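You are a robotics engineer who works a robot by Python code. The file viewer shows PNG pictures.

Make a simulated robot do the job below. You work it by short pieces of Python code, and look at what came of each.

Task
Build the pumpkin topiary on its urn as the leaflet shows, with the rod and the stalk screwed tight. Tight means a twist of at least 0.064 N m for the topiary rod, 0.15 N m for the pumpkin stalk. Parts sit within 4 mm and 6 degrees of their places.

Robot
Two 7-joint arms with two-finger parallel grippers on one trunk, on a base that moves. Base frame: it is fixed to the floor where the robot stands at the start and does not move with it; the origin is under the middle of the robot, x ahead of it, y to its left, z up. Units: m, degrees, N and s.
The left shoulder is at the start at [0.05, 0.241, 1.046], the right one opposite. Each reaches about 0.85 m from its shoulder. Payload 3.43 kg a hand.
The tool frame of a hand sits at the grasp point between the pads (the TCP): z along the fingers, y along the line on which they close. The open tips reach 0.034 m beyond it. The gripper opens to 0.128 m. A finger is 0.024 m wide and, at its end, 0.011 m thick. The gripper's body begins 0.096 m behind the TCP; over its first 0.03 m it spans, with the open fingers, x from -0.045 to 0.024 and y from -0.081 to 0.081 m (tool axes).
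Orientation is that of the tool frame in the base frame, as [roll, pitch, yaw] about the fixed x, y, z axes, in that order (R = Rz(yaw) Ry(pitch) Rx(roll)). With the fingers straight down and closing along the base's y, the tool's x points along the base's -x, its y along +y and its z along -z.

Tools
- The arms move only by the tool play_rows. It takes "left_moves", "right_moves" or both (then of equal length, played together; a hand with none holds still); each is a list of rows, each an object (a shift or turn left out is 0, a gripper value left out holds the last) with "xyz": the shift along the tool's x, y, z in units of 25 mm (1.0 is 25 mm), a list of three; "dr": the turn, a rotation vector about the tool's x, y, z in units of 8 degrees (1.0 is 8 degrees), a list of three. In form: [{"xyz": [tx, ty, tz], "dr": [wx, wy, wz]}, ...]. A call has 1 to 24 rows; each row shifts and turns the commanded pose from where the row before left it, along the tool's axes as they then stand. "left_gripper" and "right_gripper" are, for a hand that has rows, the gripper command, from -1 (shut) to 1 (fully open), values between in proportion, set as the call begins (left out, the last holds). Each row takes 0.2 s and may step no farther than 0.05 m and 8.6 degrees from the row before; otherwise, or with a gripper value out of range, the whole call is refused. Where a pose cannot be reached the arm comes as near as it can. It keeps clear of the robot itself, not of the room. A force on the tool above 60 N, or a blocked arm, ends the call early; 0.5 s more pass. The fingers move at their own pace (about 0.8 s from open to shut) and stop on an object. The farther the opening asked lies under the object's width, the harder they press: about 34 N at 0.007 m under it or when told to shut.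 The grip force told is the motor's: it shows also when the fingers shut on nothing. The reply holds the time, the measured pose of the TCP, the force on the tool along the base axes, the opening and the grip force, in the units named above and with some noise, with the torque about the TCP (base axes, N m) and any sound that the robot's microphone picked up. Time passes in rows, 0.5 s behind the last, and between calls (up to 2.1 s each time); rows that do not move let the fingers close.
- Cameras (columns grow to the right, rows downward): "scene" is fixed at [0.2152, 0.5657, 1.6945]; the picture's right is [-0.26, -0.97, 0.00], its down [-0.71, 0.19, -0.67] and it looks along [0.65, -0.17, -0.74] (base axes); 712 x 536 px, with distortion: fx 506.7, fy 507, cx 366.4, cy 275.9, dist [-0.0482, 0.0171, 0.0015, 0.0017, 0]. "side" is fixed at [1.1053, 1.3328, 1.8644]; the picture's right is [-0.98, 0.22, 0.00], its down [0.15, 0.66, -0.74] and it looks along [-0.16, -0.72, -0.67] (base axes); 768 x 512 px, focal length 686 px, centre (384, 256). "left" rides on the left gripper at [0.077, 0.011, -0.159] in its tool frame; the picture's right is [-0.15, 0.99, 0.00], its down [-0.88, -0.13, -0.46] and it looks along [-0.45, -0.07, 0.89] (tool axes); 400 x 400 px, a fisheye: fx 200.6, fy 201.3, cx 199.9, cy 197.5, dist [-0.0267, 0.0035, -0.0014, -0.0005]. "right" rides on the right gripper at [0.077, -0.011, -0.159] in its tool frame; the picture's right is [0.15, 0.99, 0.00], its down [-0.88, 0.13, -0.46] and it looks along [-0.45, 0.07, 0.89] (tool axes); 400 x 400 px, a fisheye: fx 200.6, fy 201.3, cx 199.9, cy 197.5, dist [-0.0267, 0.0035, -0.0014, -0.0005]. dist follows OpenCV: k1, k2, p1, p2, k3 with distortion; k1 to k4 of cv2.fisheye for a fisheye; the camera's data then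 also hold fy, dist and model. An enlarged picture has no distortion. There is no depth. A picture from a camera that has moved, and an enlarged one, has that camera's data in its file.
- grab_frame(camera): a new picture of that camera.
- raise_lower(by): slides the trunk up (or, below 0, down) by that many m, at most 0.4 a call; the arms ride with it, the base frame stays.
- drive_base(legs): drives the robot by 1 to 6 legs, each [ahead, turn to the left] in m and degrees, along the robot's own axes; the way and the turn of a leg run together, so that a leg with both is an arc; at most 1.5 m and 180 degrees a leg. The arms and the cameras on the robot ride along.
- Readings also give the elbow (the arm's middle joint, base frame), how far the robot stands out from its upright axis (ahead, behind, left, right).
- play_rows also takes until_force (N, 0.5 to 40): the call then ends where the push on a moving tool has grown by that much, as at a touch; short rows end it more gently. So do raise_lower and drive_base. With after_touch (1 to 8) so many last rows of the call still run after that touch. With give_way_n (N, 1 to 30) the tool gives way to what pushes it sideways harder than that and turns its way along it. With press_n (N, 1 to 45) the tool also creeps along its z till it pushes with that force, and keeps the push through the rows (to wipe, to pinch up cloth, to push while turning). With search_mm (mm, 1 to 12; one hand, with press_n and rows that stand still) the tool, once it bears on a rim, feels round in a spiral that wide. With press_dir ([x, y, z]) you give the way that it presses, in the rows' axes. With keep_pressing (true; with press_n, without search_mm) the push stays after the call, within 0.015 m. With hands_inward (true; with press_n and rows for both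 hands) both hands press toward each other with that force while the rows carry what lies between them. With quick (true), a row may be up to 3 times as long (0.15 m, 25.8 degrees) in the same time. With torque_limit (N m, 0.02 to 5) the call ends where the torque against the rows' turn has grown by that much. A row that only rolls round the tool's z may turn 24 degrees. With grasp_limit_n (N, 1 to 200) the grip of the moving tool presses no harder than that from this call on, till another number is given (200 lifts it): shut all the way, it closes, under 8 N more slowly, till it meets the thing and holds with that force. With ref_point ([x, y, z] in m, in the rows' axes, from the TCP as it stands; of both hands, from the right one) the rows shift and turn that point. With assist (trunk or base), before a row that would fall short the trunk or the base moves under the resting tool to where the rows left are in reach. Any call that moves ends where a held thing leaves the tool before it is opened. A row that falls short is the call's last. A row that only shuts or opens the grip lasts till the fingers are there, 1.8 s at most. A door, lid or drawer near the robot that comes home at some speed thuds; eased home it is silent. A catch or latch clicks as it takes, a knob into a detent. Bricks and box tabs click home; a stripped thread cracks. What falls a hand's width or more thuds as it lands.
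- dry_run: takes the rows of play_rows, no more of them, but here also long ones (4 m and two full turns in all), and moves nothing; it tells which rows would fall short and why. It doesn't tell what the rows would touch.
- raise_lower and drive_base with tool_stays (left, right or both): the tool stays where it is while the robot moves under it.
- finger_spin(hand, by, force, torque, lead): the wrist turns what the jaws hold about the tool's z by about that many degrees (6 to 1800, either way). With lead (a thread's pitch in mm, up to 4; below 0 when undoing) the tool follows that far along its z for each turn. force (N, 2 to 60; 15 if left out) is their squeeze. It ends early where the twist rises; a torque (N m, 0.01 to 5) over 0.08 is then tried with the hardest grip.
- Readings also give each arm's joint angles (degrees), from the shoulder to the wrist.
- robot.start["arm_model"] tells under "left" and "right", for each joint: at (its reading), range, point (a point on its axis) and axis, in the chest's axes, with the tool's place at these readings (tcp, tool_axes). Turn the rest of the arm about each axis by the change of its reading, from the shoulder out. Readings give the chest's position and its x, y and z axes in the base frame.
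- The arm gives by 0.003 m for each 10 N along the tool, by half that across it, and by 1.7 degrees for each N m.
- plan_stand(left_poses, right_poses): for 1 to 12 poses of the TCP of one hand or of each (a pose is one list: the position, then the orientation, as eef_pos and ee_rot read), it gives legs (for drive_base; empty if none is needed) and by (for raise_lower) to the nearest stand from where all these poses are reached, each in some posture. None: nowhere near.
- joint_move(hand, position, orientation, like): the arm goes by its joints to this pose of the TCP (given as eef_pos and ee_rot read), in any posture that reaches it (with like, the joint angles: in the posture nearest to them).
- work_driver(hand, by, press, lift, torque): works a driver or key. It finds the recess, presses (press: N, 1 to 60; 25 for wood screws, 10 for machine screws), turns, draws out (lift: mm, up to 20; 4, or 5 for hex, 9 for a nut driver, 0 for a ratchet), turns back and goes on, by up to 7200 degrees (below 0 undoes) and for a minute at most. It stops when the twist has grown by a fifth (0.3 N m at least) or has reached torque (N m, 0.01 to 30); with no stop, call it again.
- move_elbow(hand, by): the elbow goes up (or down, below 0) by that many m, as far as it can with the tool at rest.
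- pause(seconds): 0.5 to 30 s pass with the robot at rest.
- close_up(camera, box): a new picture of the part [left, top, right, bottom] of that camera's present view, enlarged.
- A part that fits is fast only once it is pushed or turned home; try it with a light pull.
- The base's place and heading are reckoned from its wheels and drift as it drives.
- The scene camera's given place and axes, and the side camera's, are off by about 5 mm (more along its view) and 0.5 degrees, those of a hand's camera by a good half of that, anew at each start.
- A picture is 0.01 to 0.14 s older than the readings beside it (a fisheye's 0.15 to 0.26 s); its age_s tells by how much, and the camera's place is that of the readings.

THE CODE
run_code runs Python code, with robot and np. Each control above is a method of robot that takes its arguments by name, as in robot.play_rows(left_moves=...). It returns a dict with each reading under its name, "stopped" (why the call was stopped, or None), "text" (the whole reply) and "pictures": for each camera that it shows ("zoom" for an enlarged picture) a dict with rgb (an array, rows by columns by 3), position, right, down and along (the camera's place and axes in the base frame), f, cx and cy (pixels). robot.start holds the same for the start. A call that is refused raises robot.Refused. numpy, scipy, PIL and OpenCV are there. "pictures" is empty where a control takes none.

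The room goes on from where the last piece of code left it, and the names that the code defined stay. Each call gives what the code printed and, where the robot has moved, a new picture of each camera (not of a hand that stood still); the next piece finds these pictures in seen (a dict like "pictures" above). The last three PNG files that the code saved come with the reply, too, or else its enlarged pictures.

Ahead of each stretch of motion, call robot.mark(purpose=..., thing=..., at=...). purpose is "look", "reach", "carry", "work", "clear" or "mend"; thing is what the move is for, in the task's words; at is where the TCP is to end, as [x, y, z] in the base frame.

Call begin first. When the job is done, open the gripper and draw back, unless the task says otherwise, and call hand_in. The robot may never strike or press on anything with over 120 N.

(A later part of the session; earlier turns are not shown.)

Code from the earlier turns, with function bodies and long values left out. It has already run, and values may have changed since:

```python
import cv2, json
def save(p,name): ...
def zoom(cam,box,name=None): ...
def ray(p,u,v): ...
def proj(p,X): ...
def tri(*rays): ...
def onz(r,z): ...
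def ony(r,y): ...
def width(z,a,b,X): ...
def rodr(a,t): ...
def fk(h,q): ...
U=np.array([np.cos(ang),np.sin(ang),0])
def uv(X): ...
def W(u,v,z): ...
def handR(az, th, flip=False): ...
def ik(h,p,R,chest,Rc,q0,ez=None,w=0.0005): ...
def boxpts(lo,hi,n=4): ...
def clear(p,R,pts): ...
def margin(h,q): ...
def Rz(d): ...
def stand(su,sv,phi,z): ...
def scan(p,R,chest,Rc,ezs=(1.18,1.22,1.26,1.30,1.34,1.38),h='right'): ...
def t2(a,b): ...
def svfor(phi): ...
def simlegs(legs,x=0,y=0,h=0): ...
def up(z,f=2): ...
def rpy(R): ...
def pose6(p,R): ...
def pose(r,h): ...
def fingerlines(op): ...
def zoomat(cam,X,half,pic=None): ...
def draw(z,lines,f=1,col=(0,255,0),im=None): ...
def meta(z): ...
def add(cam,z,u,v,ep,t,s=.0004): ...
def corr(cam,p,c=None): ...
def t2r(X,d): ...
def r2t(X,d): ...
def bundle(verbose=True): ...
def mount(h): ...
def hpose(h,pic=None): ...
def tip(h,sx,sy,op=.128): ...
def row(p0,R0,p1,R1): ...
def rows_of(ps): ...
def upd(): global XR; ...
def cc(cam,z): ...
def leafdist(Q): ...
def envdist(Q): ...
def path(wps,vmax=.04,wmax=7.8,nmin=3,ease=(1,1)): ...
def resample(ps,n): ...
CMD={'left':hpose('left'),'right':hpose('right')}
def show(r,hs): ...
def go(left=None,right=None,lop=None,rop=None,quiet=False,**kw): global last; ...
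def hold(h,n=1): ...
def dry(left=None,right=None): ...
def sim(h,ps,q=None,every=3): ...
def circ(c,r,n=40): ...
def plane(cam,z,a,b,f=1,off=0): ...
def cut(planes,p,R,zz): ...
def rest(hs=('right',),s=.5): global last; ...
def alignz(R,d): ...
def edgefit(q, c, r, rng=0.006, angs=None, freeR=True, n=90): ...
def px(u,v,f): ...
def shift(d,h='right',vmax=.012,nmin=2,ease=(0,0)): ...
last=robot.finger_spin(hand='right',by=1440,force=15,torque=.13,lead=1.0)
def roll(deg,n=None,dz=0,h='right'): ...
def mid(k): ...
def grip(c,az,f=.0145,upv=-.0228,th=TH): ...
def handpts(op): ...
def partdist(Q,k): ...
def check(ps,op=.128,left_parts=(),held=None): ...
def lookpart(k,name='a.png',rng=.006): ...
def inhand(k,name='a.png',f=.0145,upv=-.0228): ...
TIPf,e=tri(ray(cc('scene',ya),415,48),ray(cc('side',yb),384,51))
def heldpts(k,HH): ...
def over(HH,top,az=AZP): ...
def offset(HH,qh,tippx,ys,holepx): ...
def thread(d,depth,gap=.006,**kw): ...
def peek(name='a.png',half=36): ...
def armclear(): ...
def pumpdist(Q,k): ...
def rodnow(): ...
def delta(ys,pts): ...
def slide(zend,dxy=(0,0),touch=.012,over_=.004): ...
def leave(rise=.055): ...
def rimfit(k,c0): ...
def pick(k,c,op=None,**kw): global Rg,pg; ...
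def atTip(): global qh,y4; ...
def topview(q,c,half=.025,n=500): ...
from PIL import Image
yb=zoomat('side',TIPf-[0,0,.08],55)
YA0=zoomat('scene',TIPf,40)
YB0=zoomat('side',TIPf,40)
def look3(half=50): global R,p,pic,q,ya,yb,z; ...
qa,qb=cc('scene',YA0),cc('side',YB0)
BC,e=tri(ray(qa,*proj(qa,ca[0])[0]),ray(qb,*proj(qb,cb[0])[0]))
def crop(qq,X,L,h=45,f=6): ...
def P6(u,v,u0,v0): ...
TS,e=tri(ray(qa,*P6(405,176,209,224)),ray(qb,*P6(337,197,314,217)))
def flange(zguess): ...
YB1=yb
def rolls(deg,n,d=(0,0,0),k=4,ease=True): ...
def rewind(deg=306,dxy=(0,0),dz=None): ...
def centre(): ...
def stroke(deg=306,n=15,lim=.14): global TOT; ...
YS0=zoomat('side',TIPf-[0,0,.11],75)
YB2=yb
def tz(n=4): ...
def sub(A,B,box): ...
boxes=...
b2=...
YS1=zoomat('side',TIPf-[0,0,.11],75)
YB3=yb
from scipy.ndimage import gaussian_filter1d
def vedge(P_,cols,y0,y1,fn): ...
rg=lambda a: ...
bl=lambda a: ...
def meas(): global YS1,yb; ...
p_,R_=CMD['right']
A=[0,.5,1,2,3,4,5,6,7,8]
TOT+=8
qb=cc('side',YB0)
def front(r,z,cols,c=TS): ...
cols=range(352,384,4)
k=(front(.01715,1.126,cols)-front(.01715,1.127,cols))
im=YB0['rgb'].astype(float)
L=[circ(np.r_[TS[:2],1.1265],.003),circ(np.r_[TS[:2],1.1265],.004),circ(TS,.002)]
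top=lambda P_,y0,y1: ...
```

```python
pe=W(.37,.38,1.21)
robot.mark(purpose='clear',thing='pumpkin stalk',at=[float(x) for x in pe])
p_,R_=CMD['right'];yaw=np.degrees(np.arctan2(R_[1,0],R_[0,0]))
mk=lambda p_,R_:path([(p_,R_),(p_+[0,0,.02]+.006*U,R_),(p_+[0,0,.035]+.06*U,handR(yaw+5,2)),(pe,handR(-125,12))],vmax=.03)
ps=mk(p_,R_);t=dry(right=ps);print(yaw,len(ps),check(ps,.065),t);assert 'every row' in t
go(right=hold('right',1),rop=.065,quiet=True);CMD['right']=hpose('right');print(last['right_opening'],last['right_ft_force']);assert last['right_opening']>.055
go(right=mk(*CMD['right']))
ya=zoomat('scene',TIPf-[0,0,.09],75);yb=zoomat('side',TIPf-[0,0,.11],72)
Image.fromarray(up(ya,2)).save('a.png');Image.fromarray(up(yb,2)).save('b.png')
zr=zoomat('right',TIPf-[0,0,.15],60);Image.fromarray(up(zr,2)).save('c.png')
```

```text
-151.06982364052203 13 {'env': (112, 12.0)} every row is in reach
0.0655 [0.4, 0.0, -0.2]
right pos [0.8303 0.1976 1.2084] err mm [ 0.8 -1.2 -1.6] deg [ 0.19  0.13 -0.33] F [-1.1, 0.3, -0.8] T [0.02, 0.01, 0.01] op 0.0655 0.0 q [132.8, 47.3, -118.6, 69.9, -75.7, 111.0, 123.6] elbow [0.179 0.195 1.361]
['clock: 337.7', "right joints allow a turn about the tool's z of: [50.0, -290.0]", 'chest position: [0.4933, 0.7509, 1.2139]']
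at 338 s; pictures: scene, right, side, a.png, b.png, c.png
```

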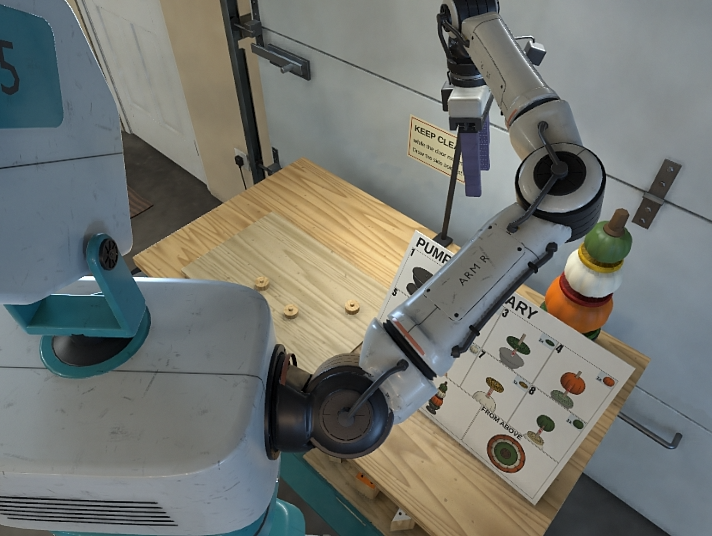

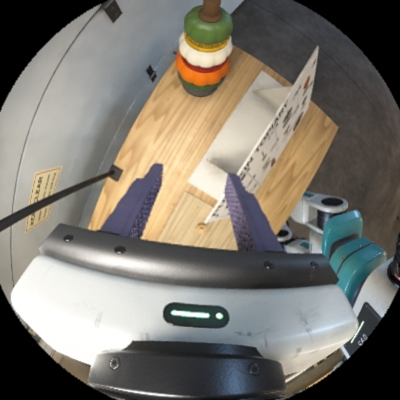

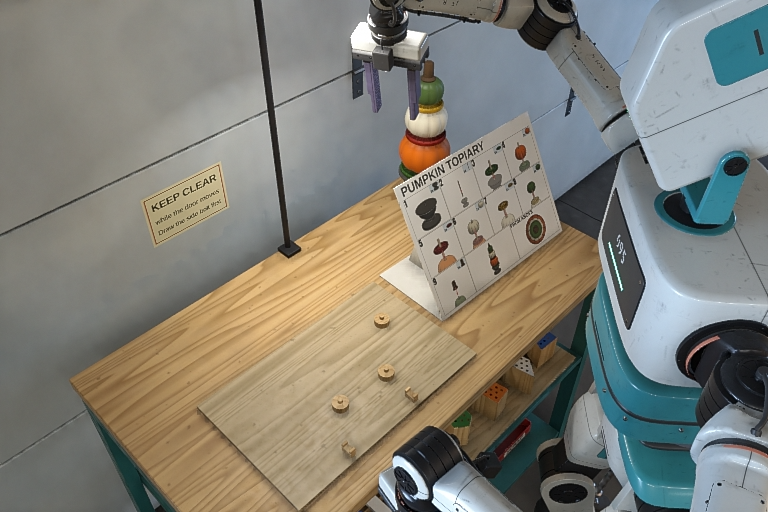

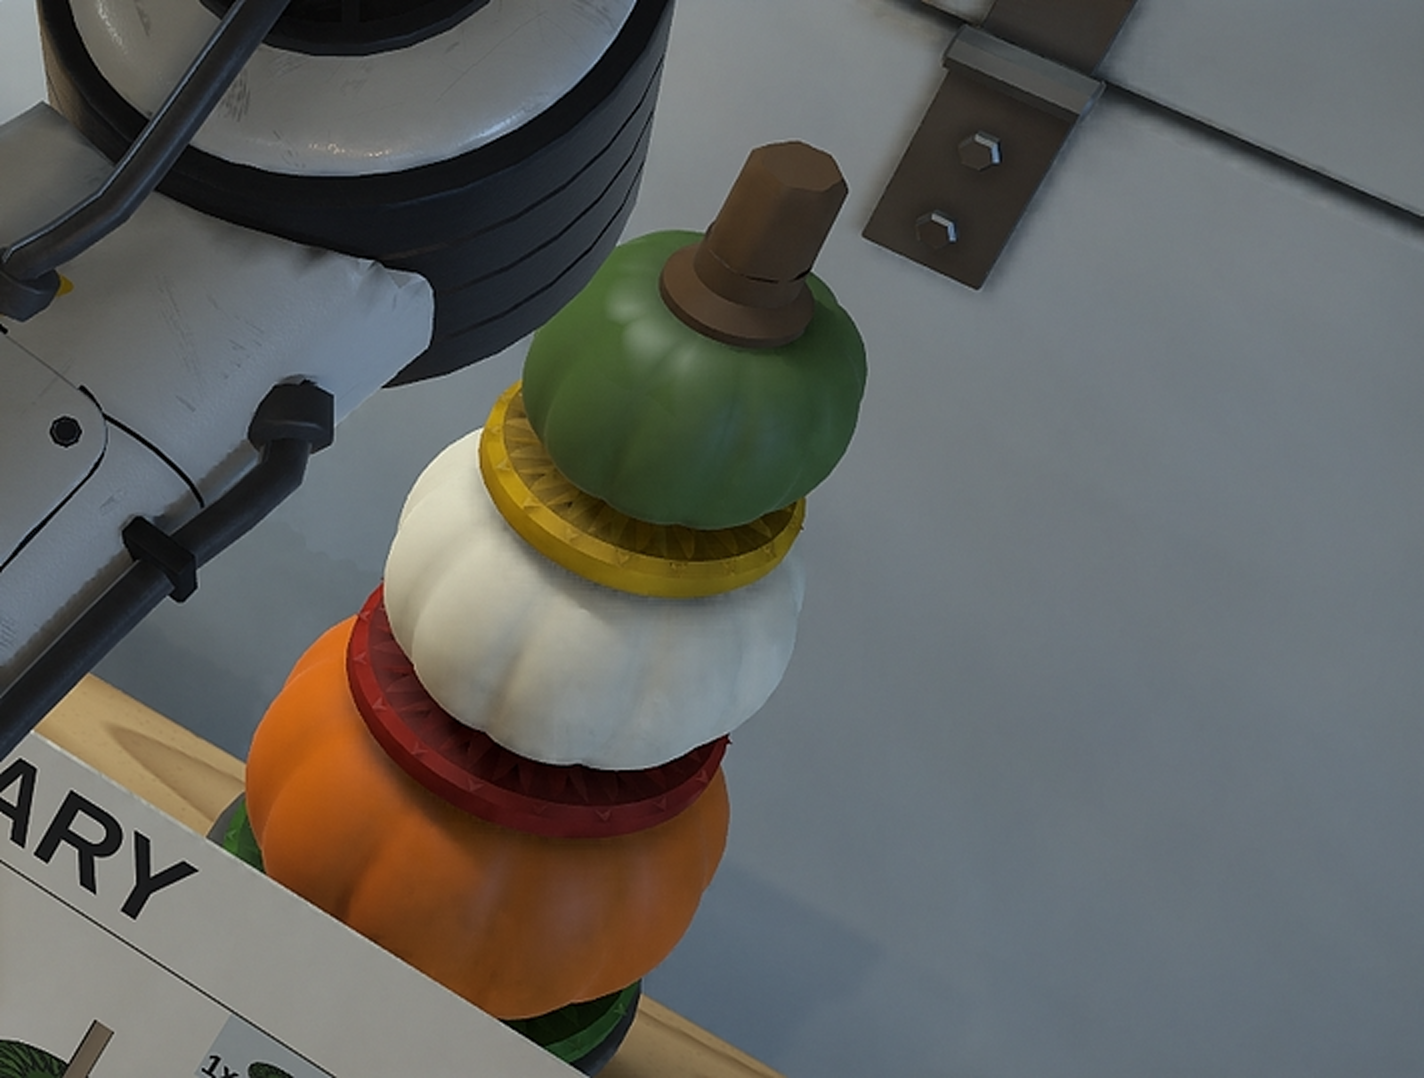

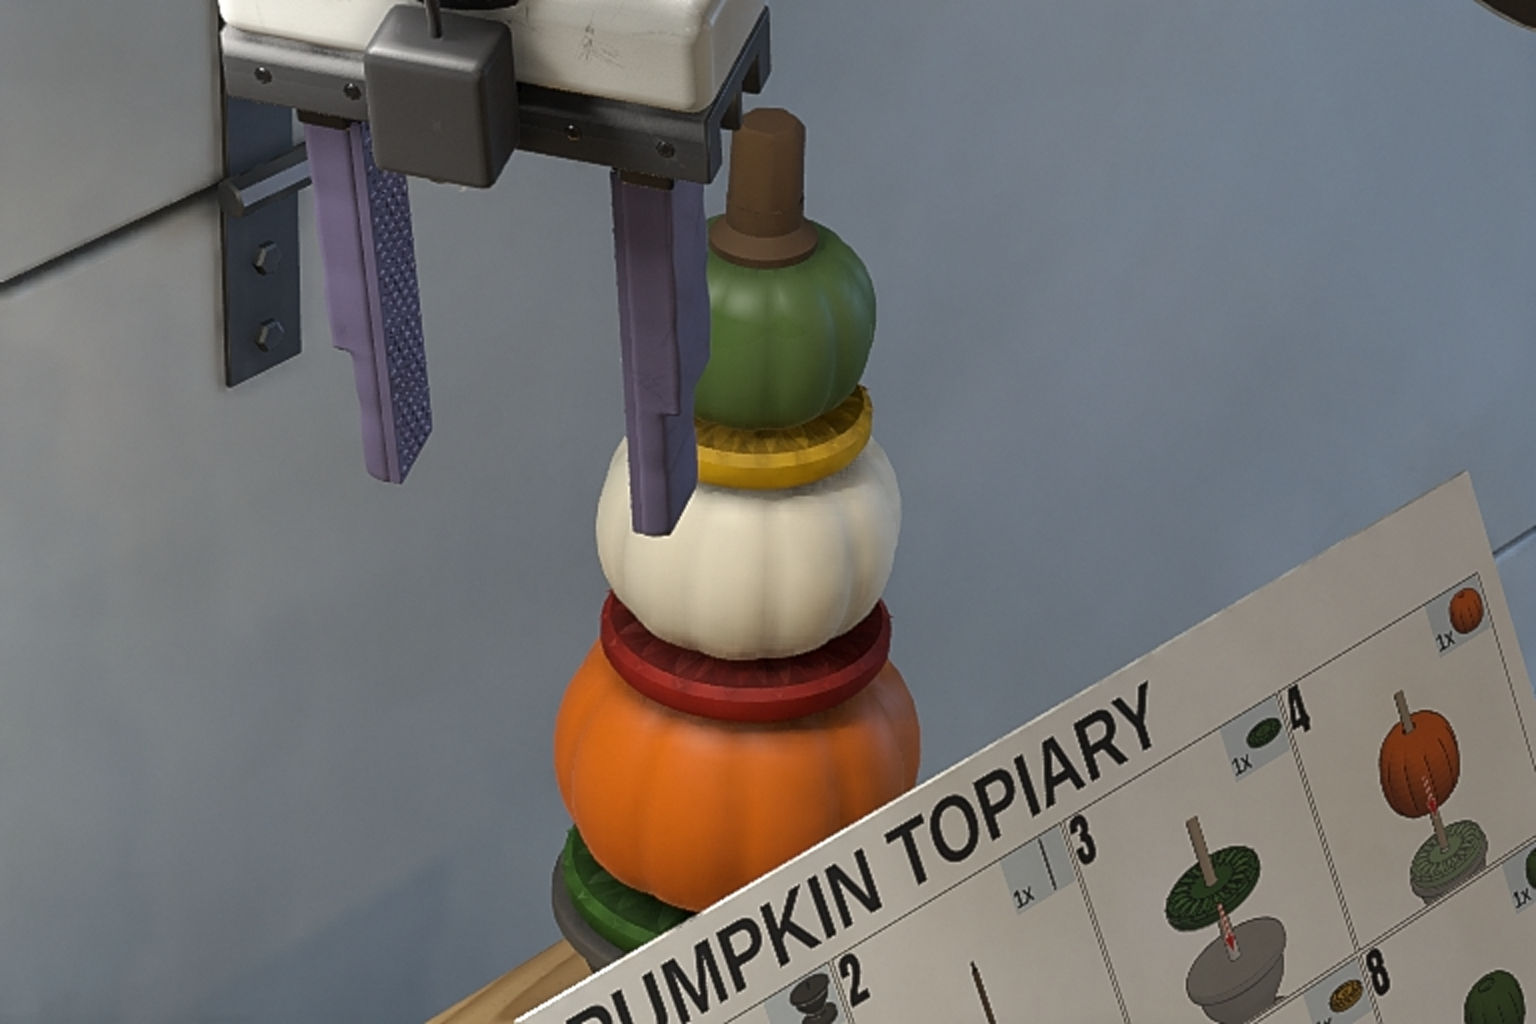

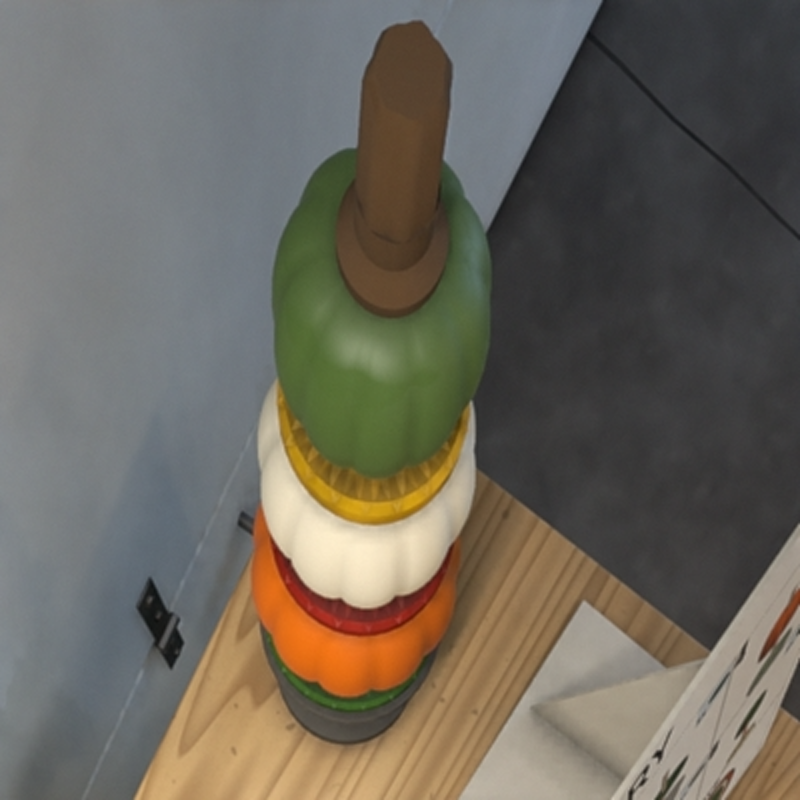

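```python
YA5=zoomat('scene',TIPf,40);YB5=zoomat('side',TIPf,40)
def move3(X,ba,bb):
    da,db=sub(YA0,YA5,ba),sub(YB0,YB5,bb);Y,e=tri(ray(qa,*(proj(qa,X)[0]+da[0])),ray(qb,*(proj(qb,X)[0]+db[0])));return ((Y-X)*1000).round(2),da,db
print('green',move3(np.r_[TS[:2],1.10],(250,300,380,500),(432,275,480,400)))
f1=edgefit(cc('scene',YA5),np.r_[TS[:2],1.127],.0171,rng=.0015,angs=np.arange(130-75,130+76,4),freeR=False);f2=edgefit(cc('side',YB5),np.r_[TS[:2],1.127],.0171,rng=.0015,angs=np.arange(73-60,73+76,4),freeR=False)
print('flange',tri(ray(qa,*proj(qa,f1[0])[0]),ray(qb,*proj(qb,f2[0])[0]))[0],f1[2],f2[2],'stud',TS,'pumpkin top',BC)
Image.fromarray(np.hstack([YA0['rgb'][:,:450],YA5['rgb'][:,:450]])).save('a.png')
Image.fromarray(up(zoom('side',[360,105,690,325]),2)).save('b.png')
```

```text
green (array([ 0.51,  0.25, -0.24]), (array([-2.48, -0.05], dtype=float32), 0.892), (array([-1.28,  1.03], dtype=float32), 0.997))
flange [ 0.6972 -0.0058  1.1269] 0.7631578947368421 0.9411764705882353 stud [ 0.6967 -0.0056  1.1415] pumpkin top [ 0.6974 -0.0064  1.1271]
at 338 s; pictures: a.png, b.png
```

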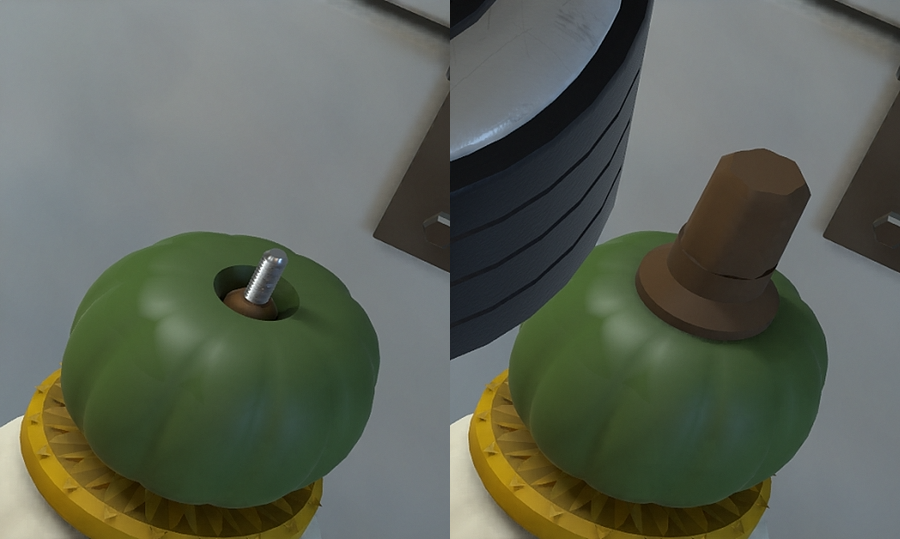

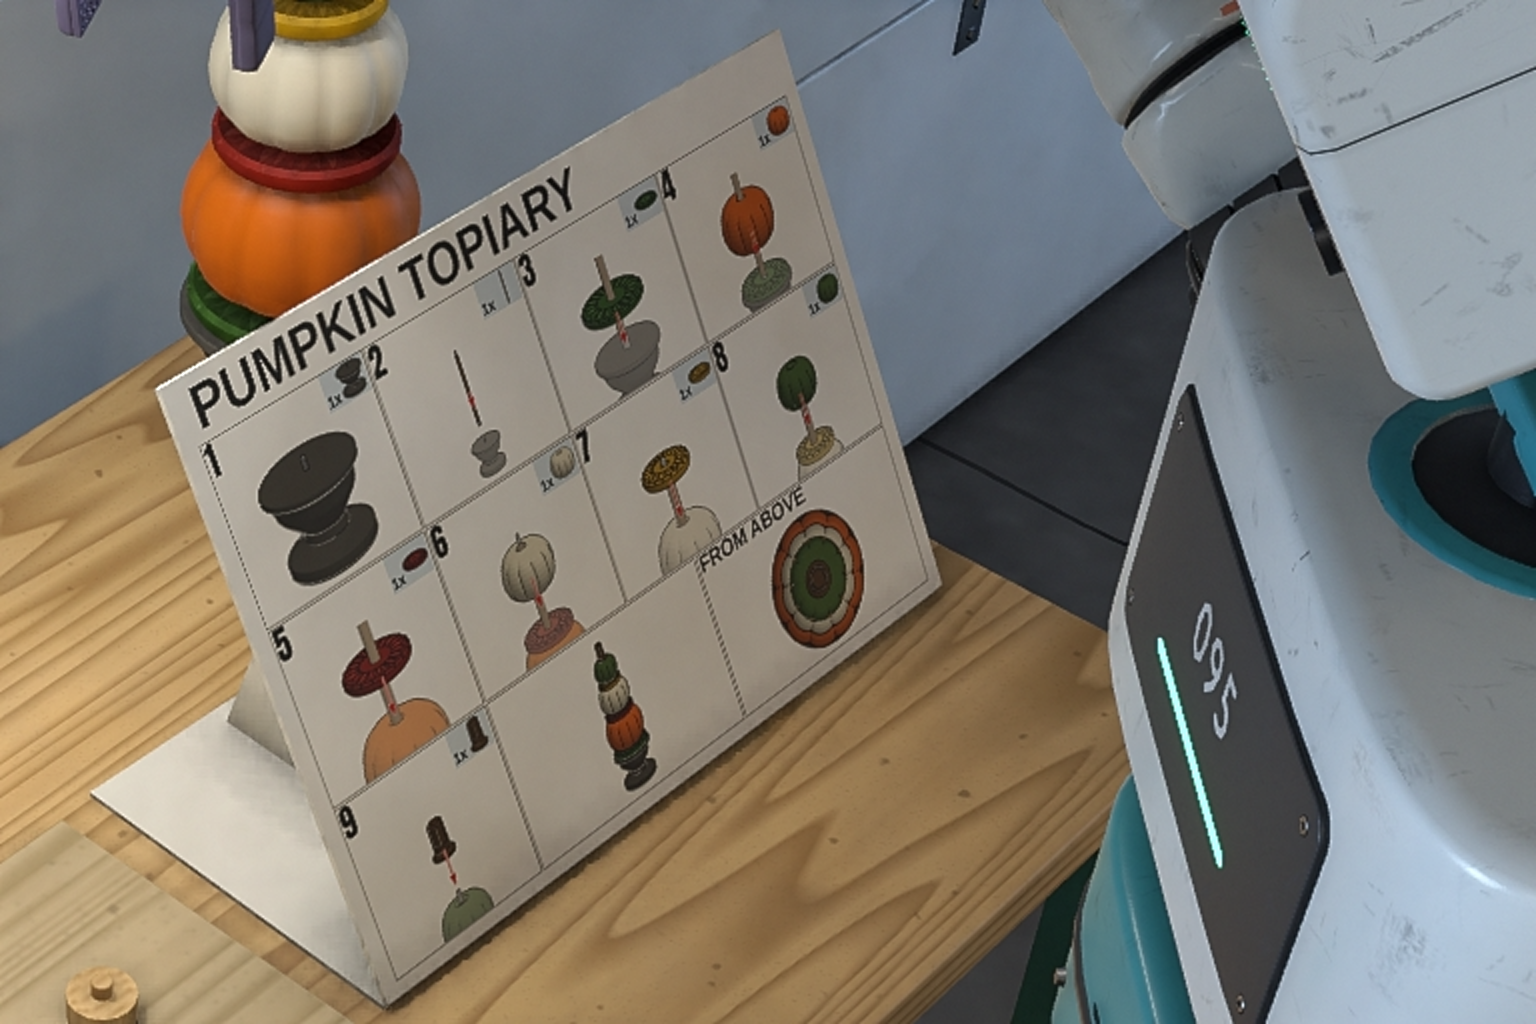

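Request:
hand_in()

```text
Handed in.
```

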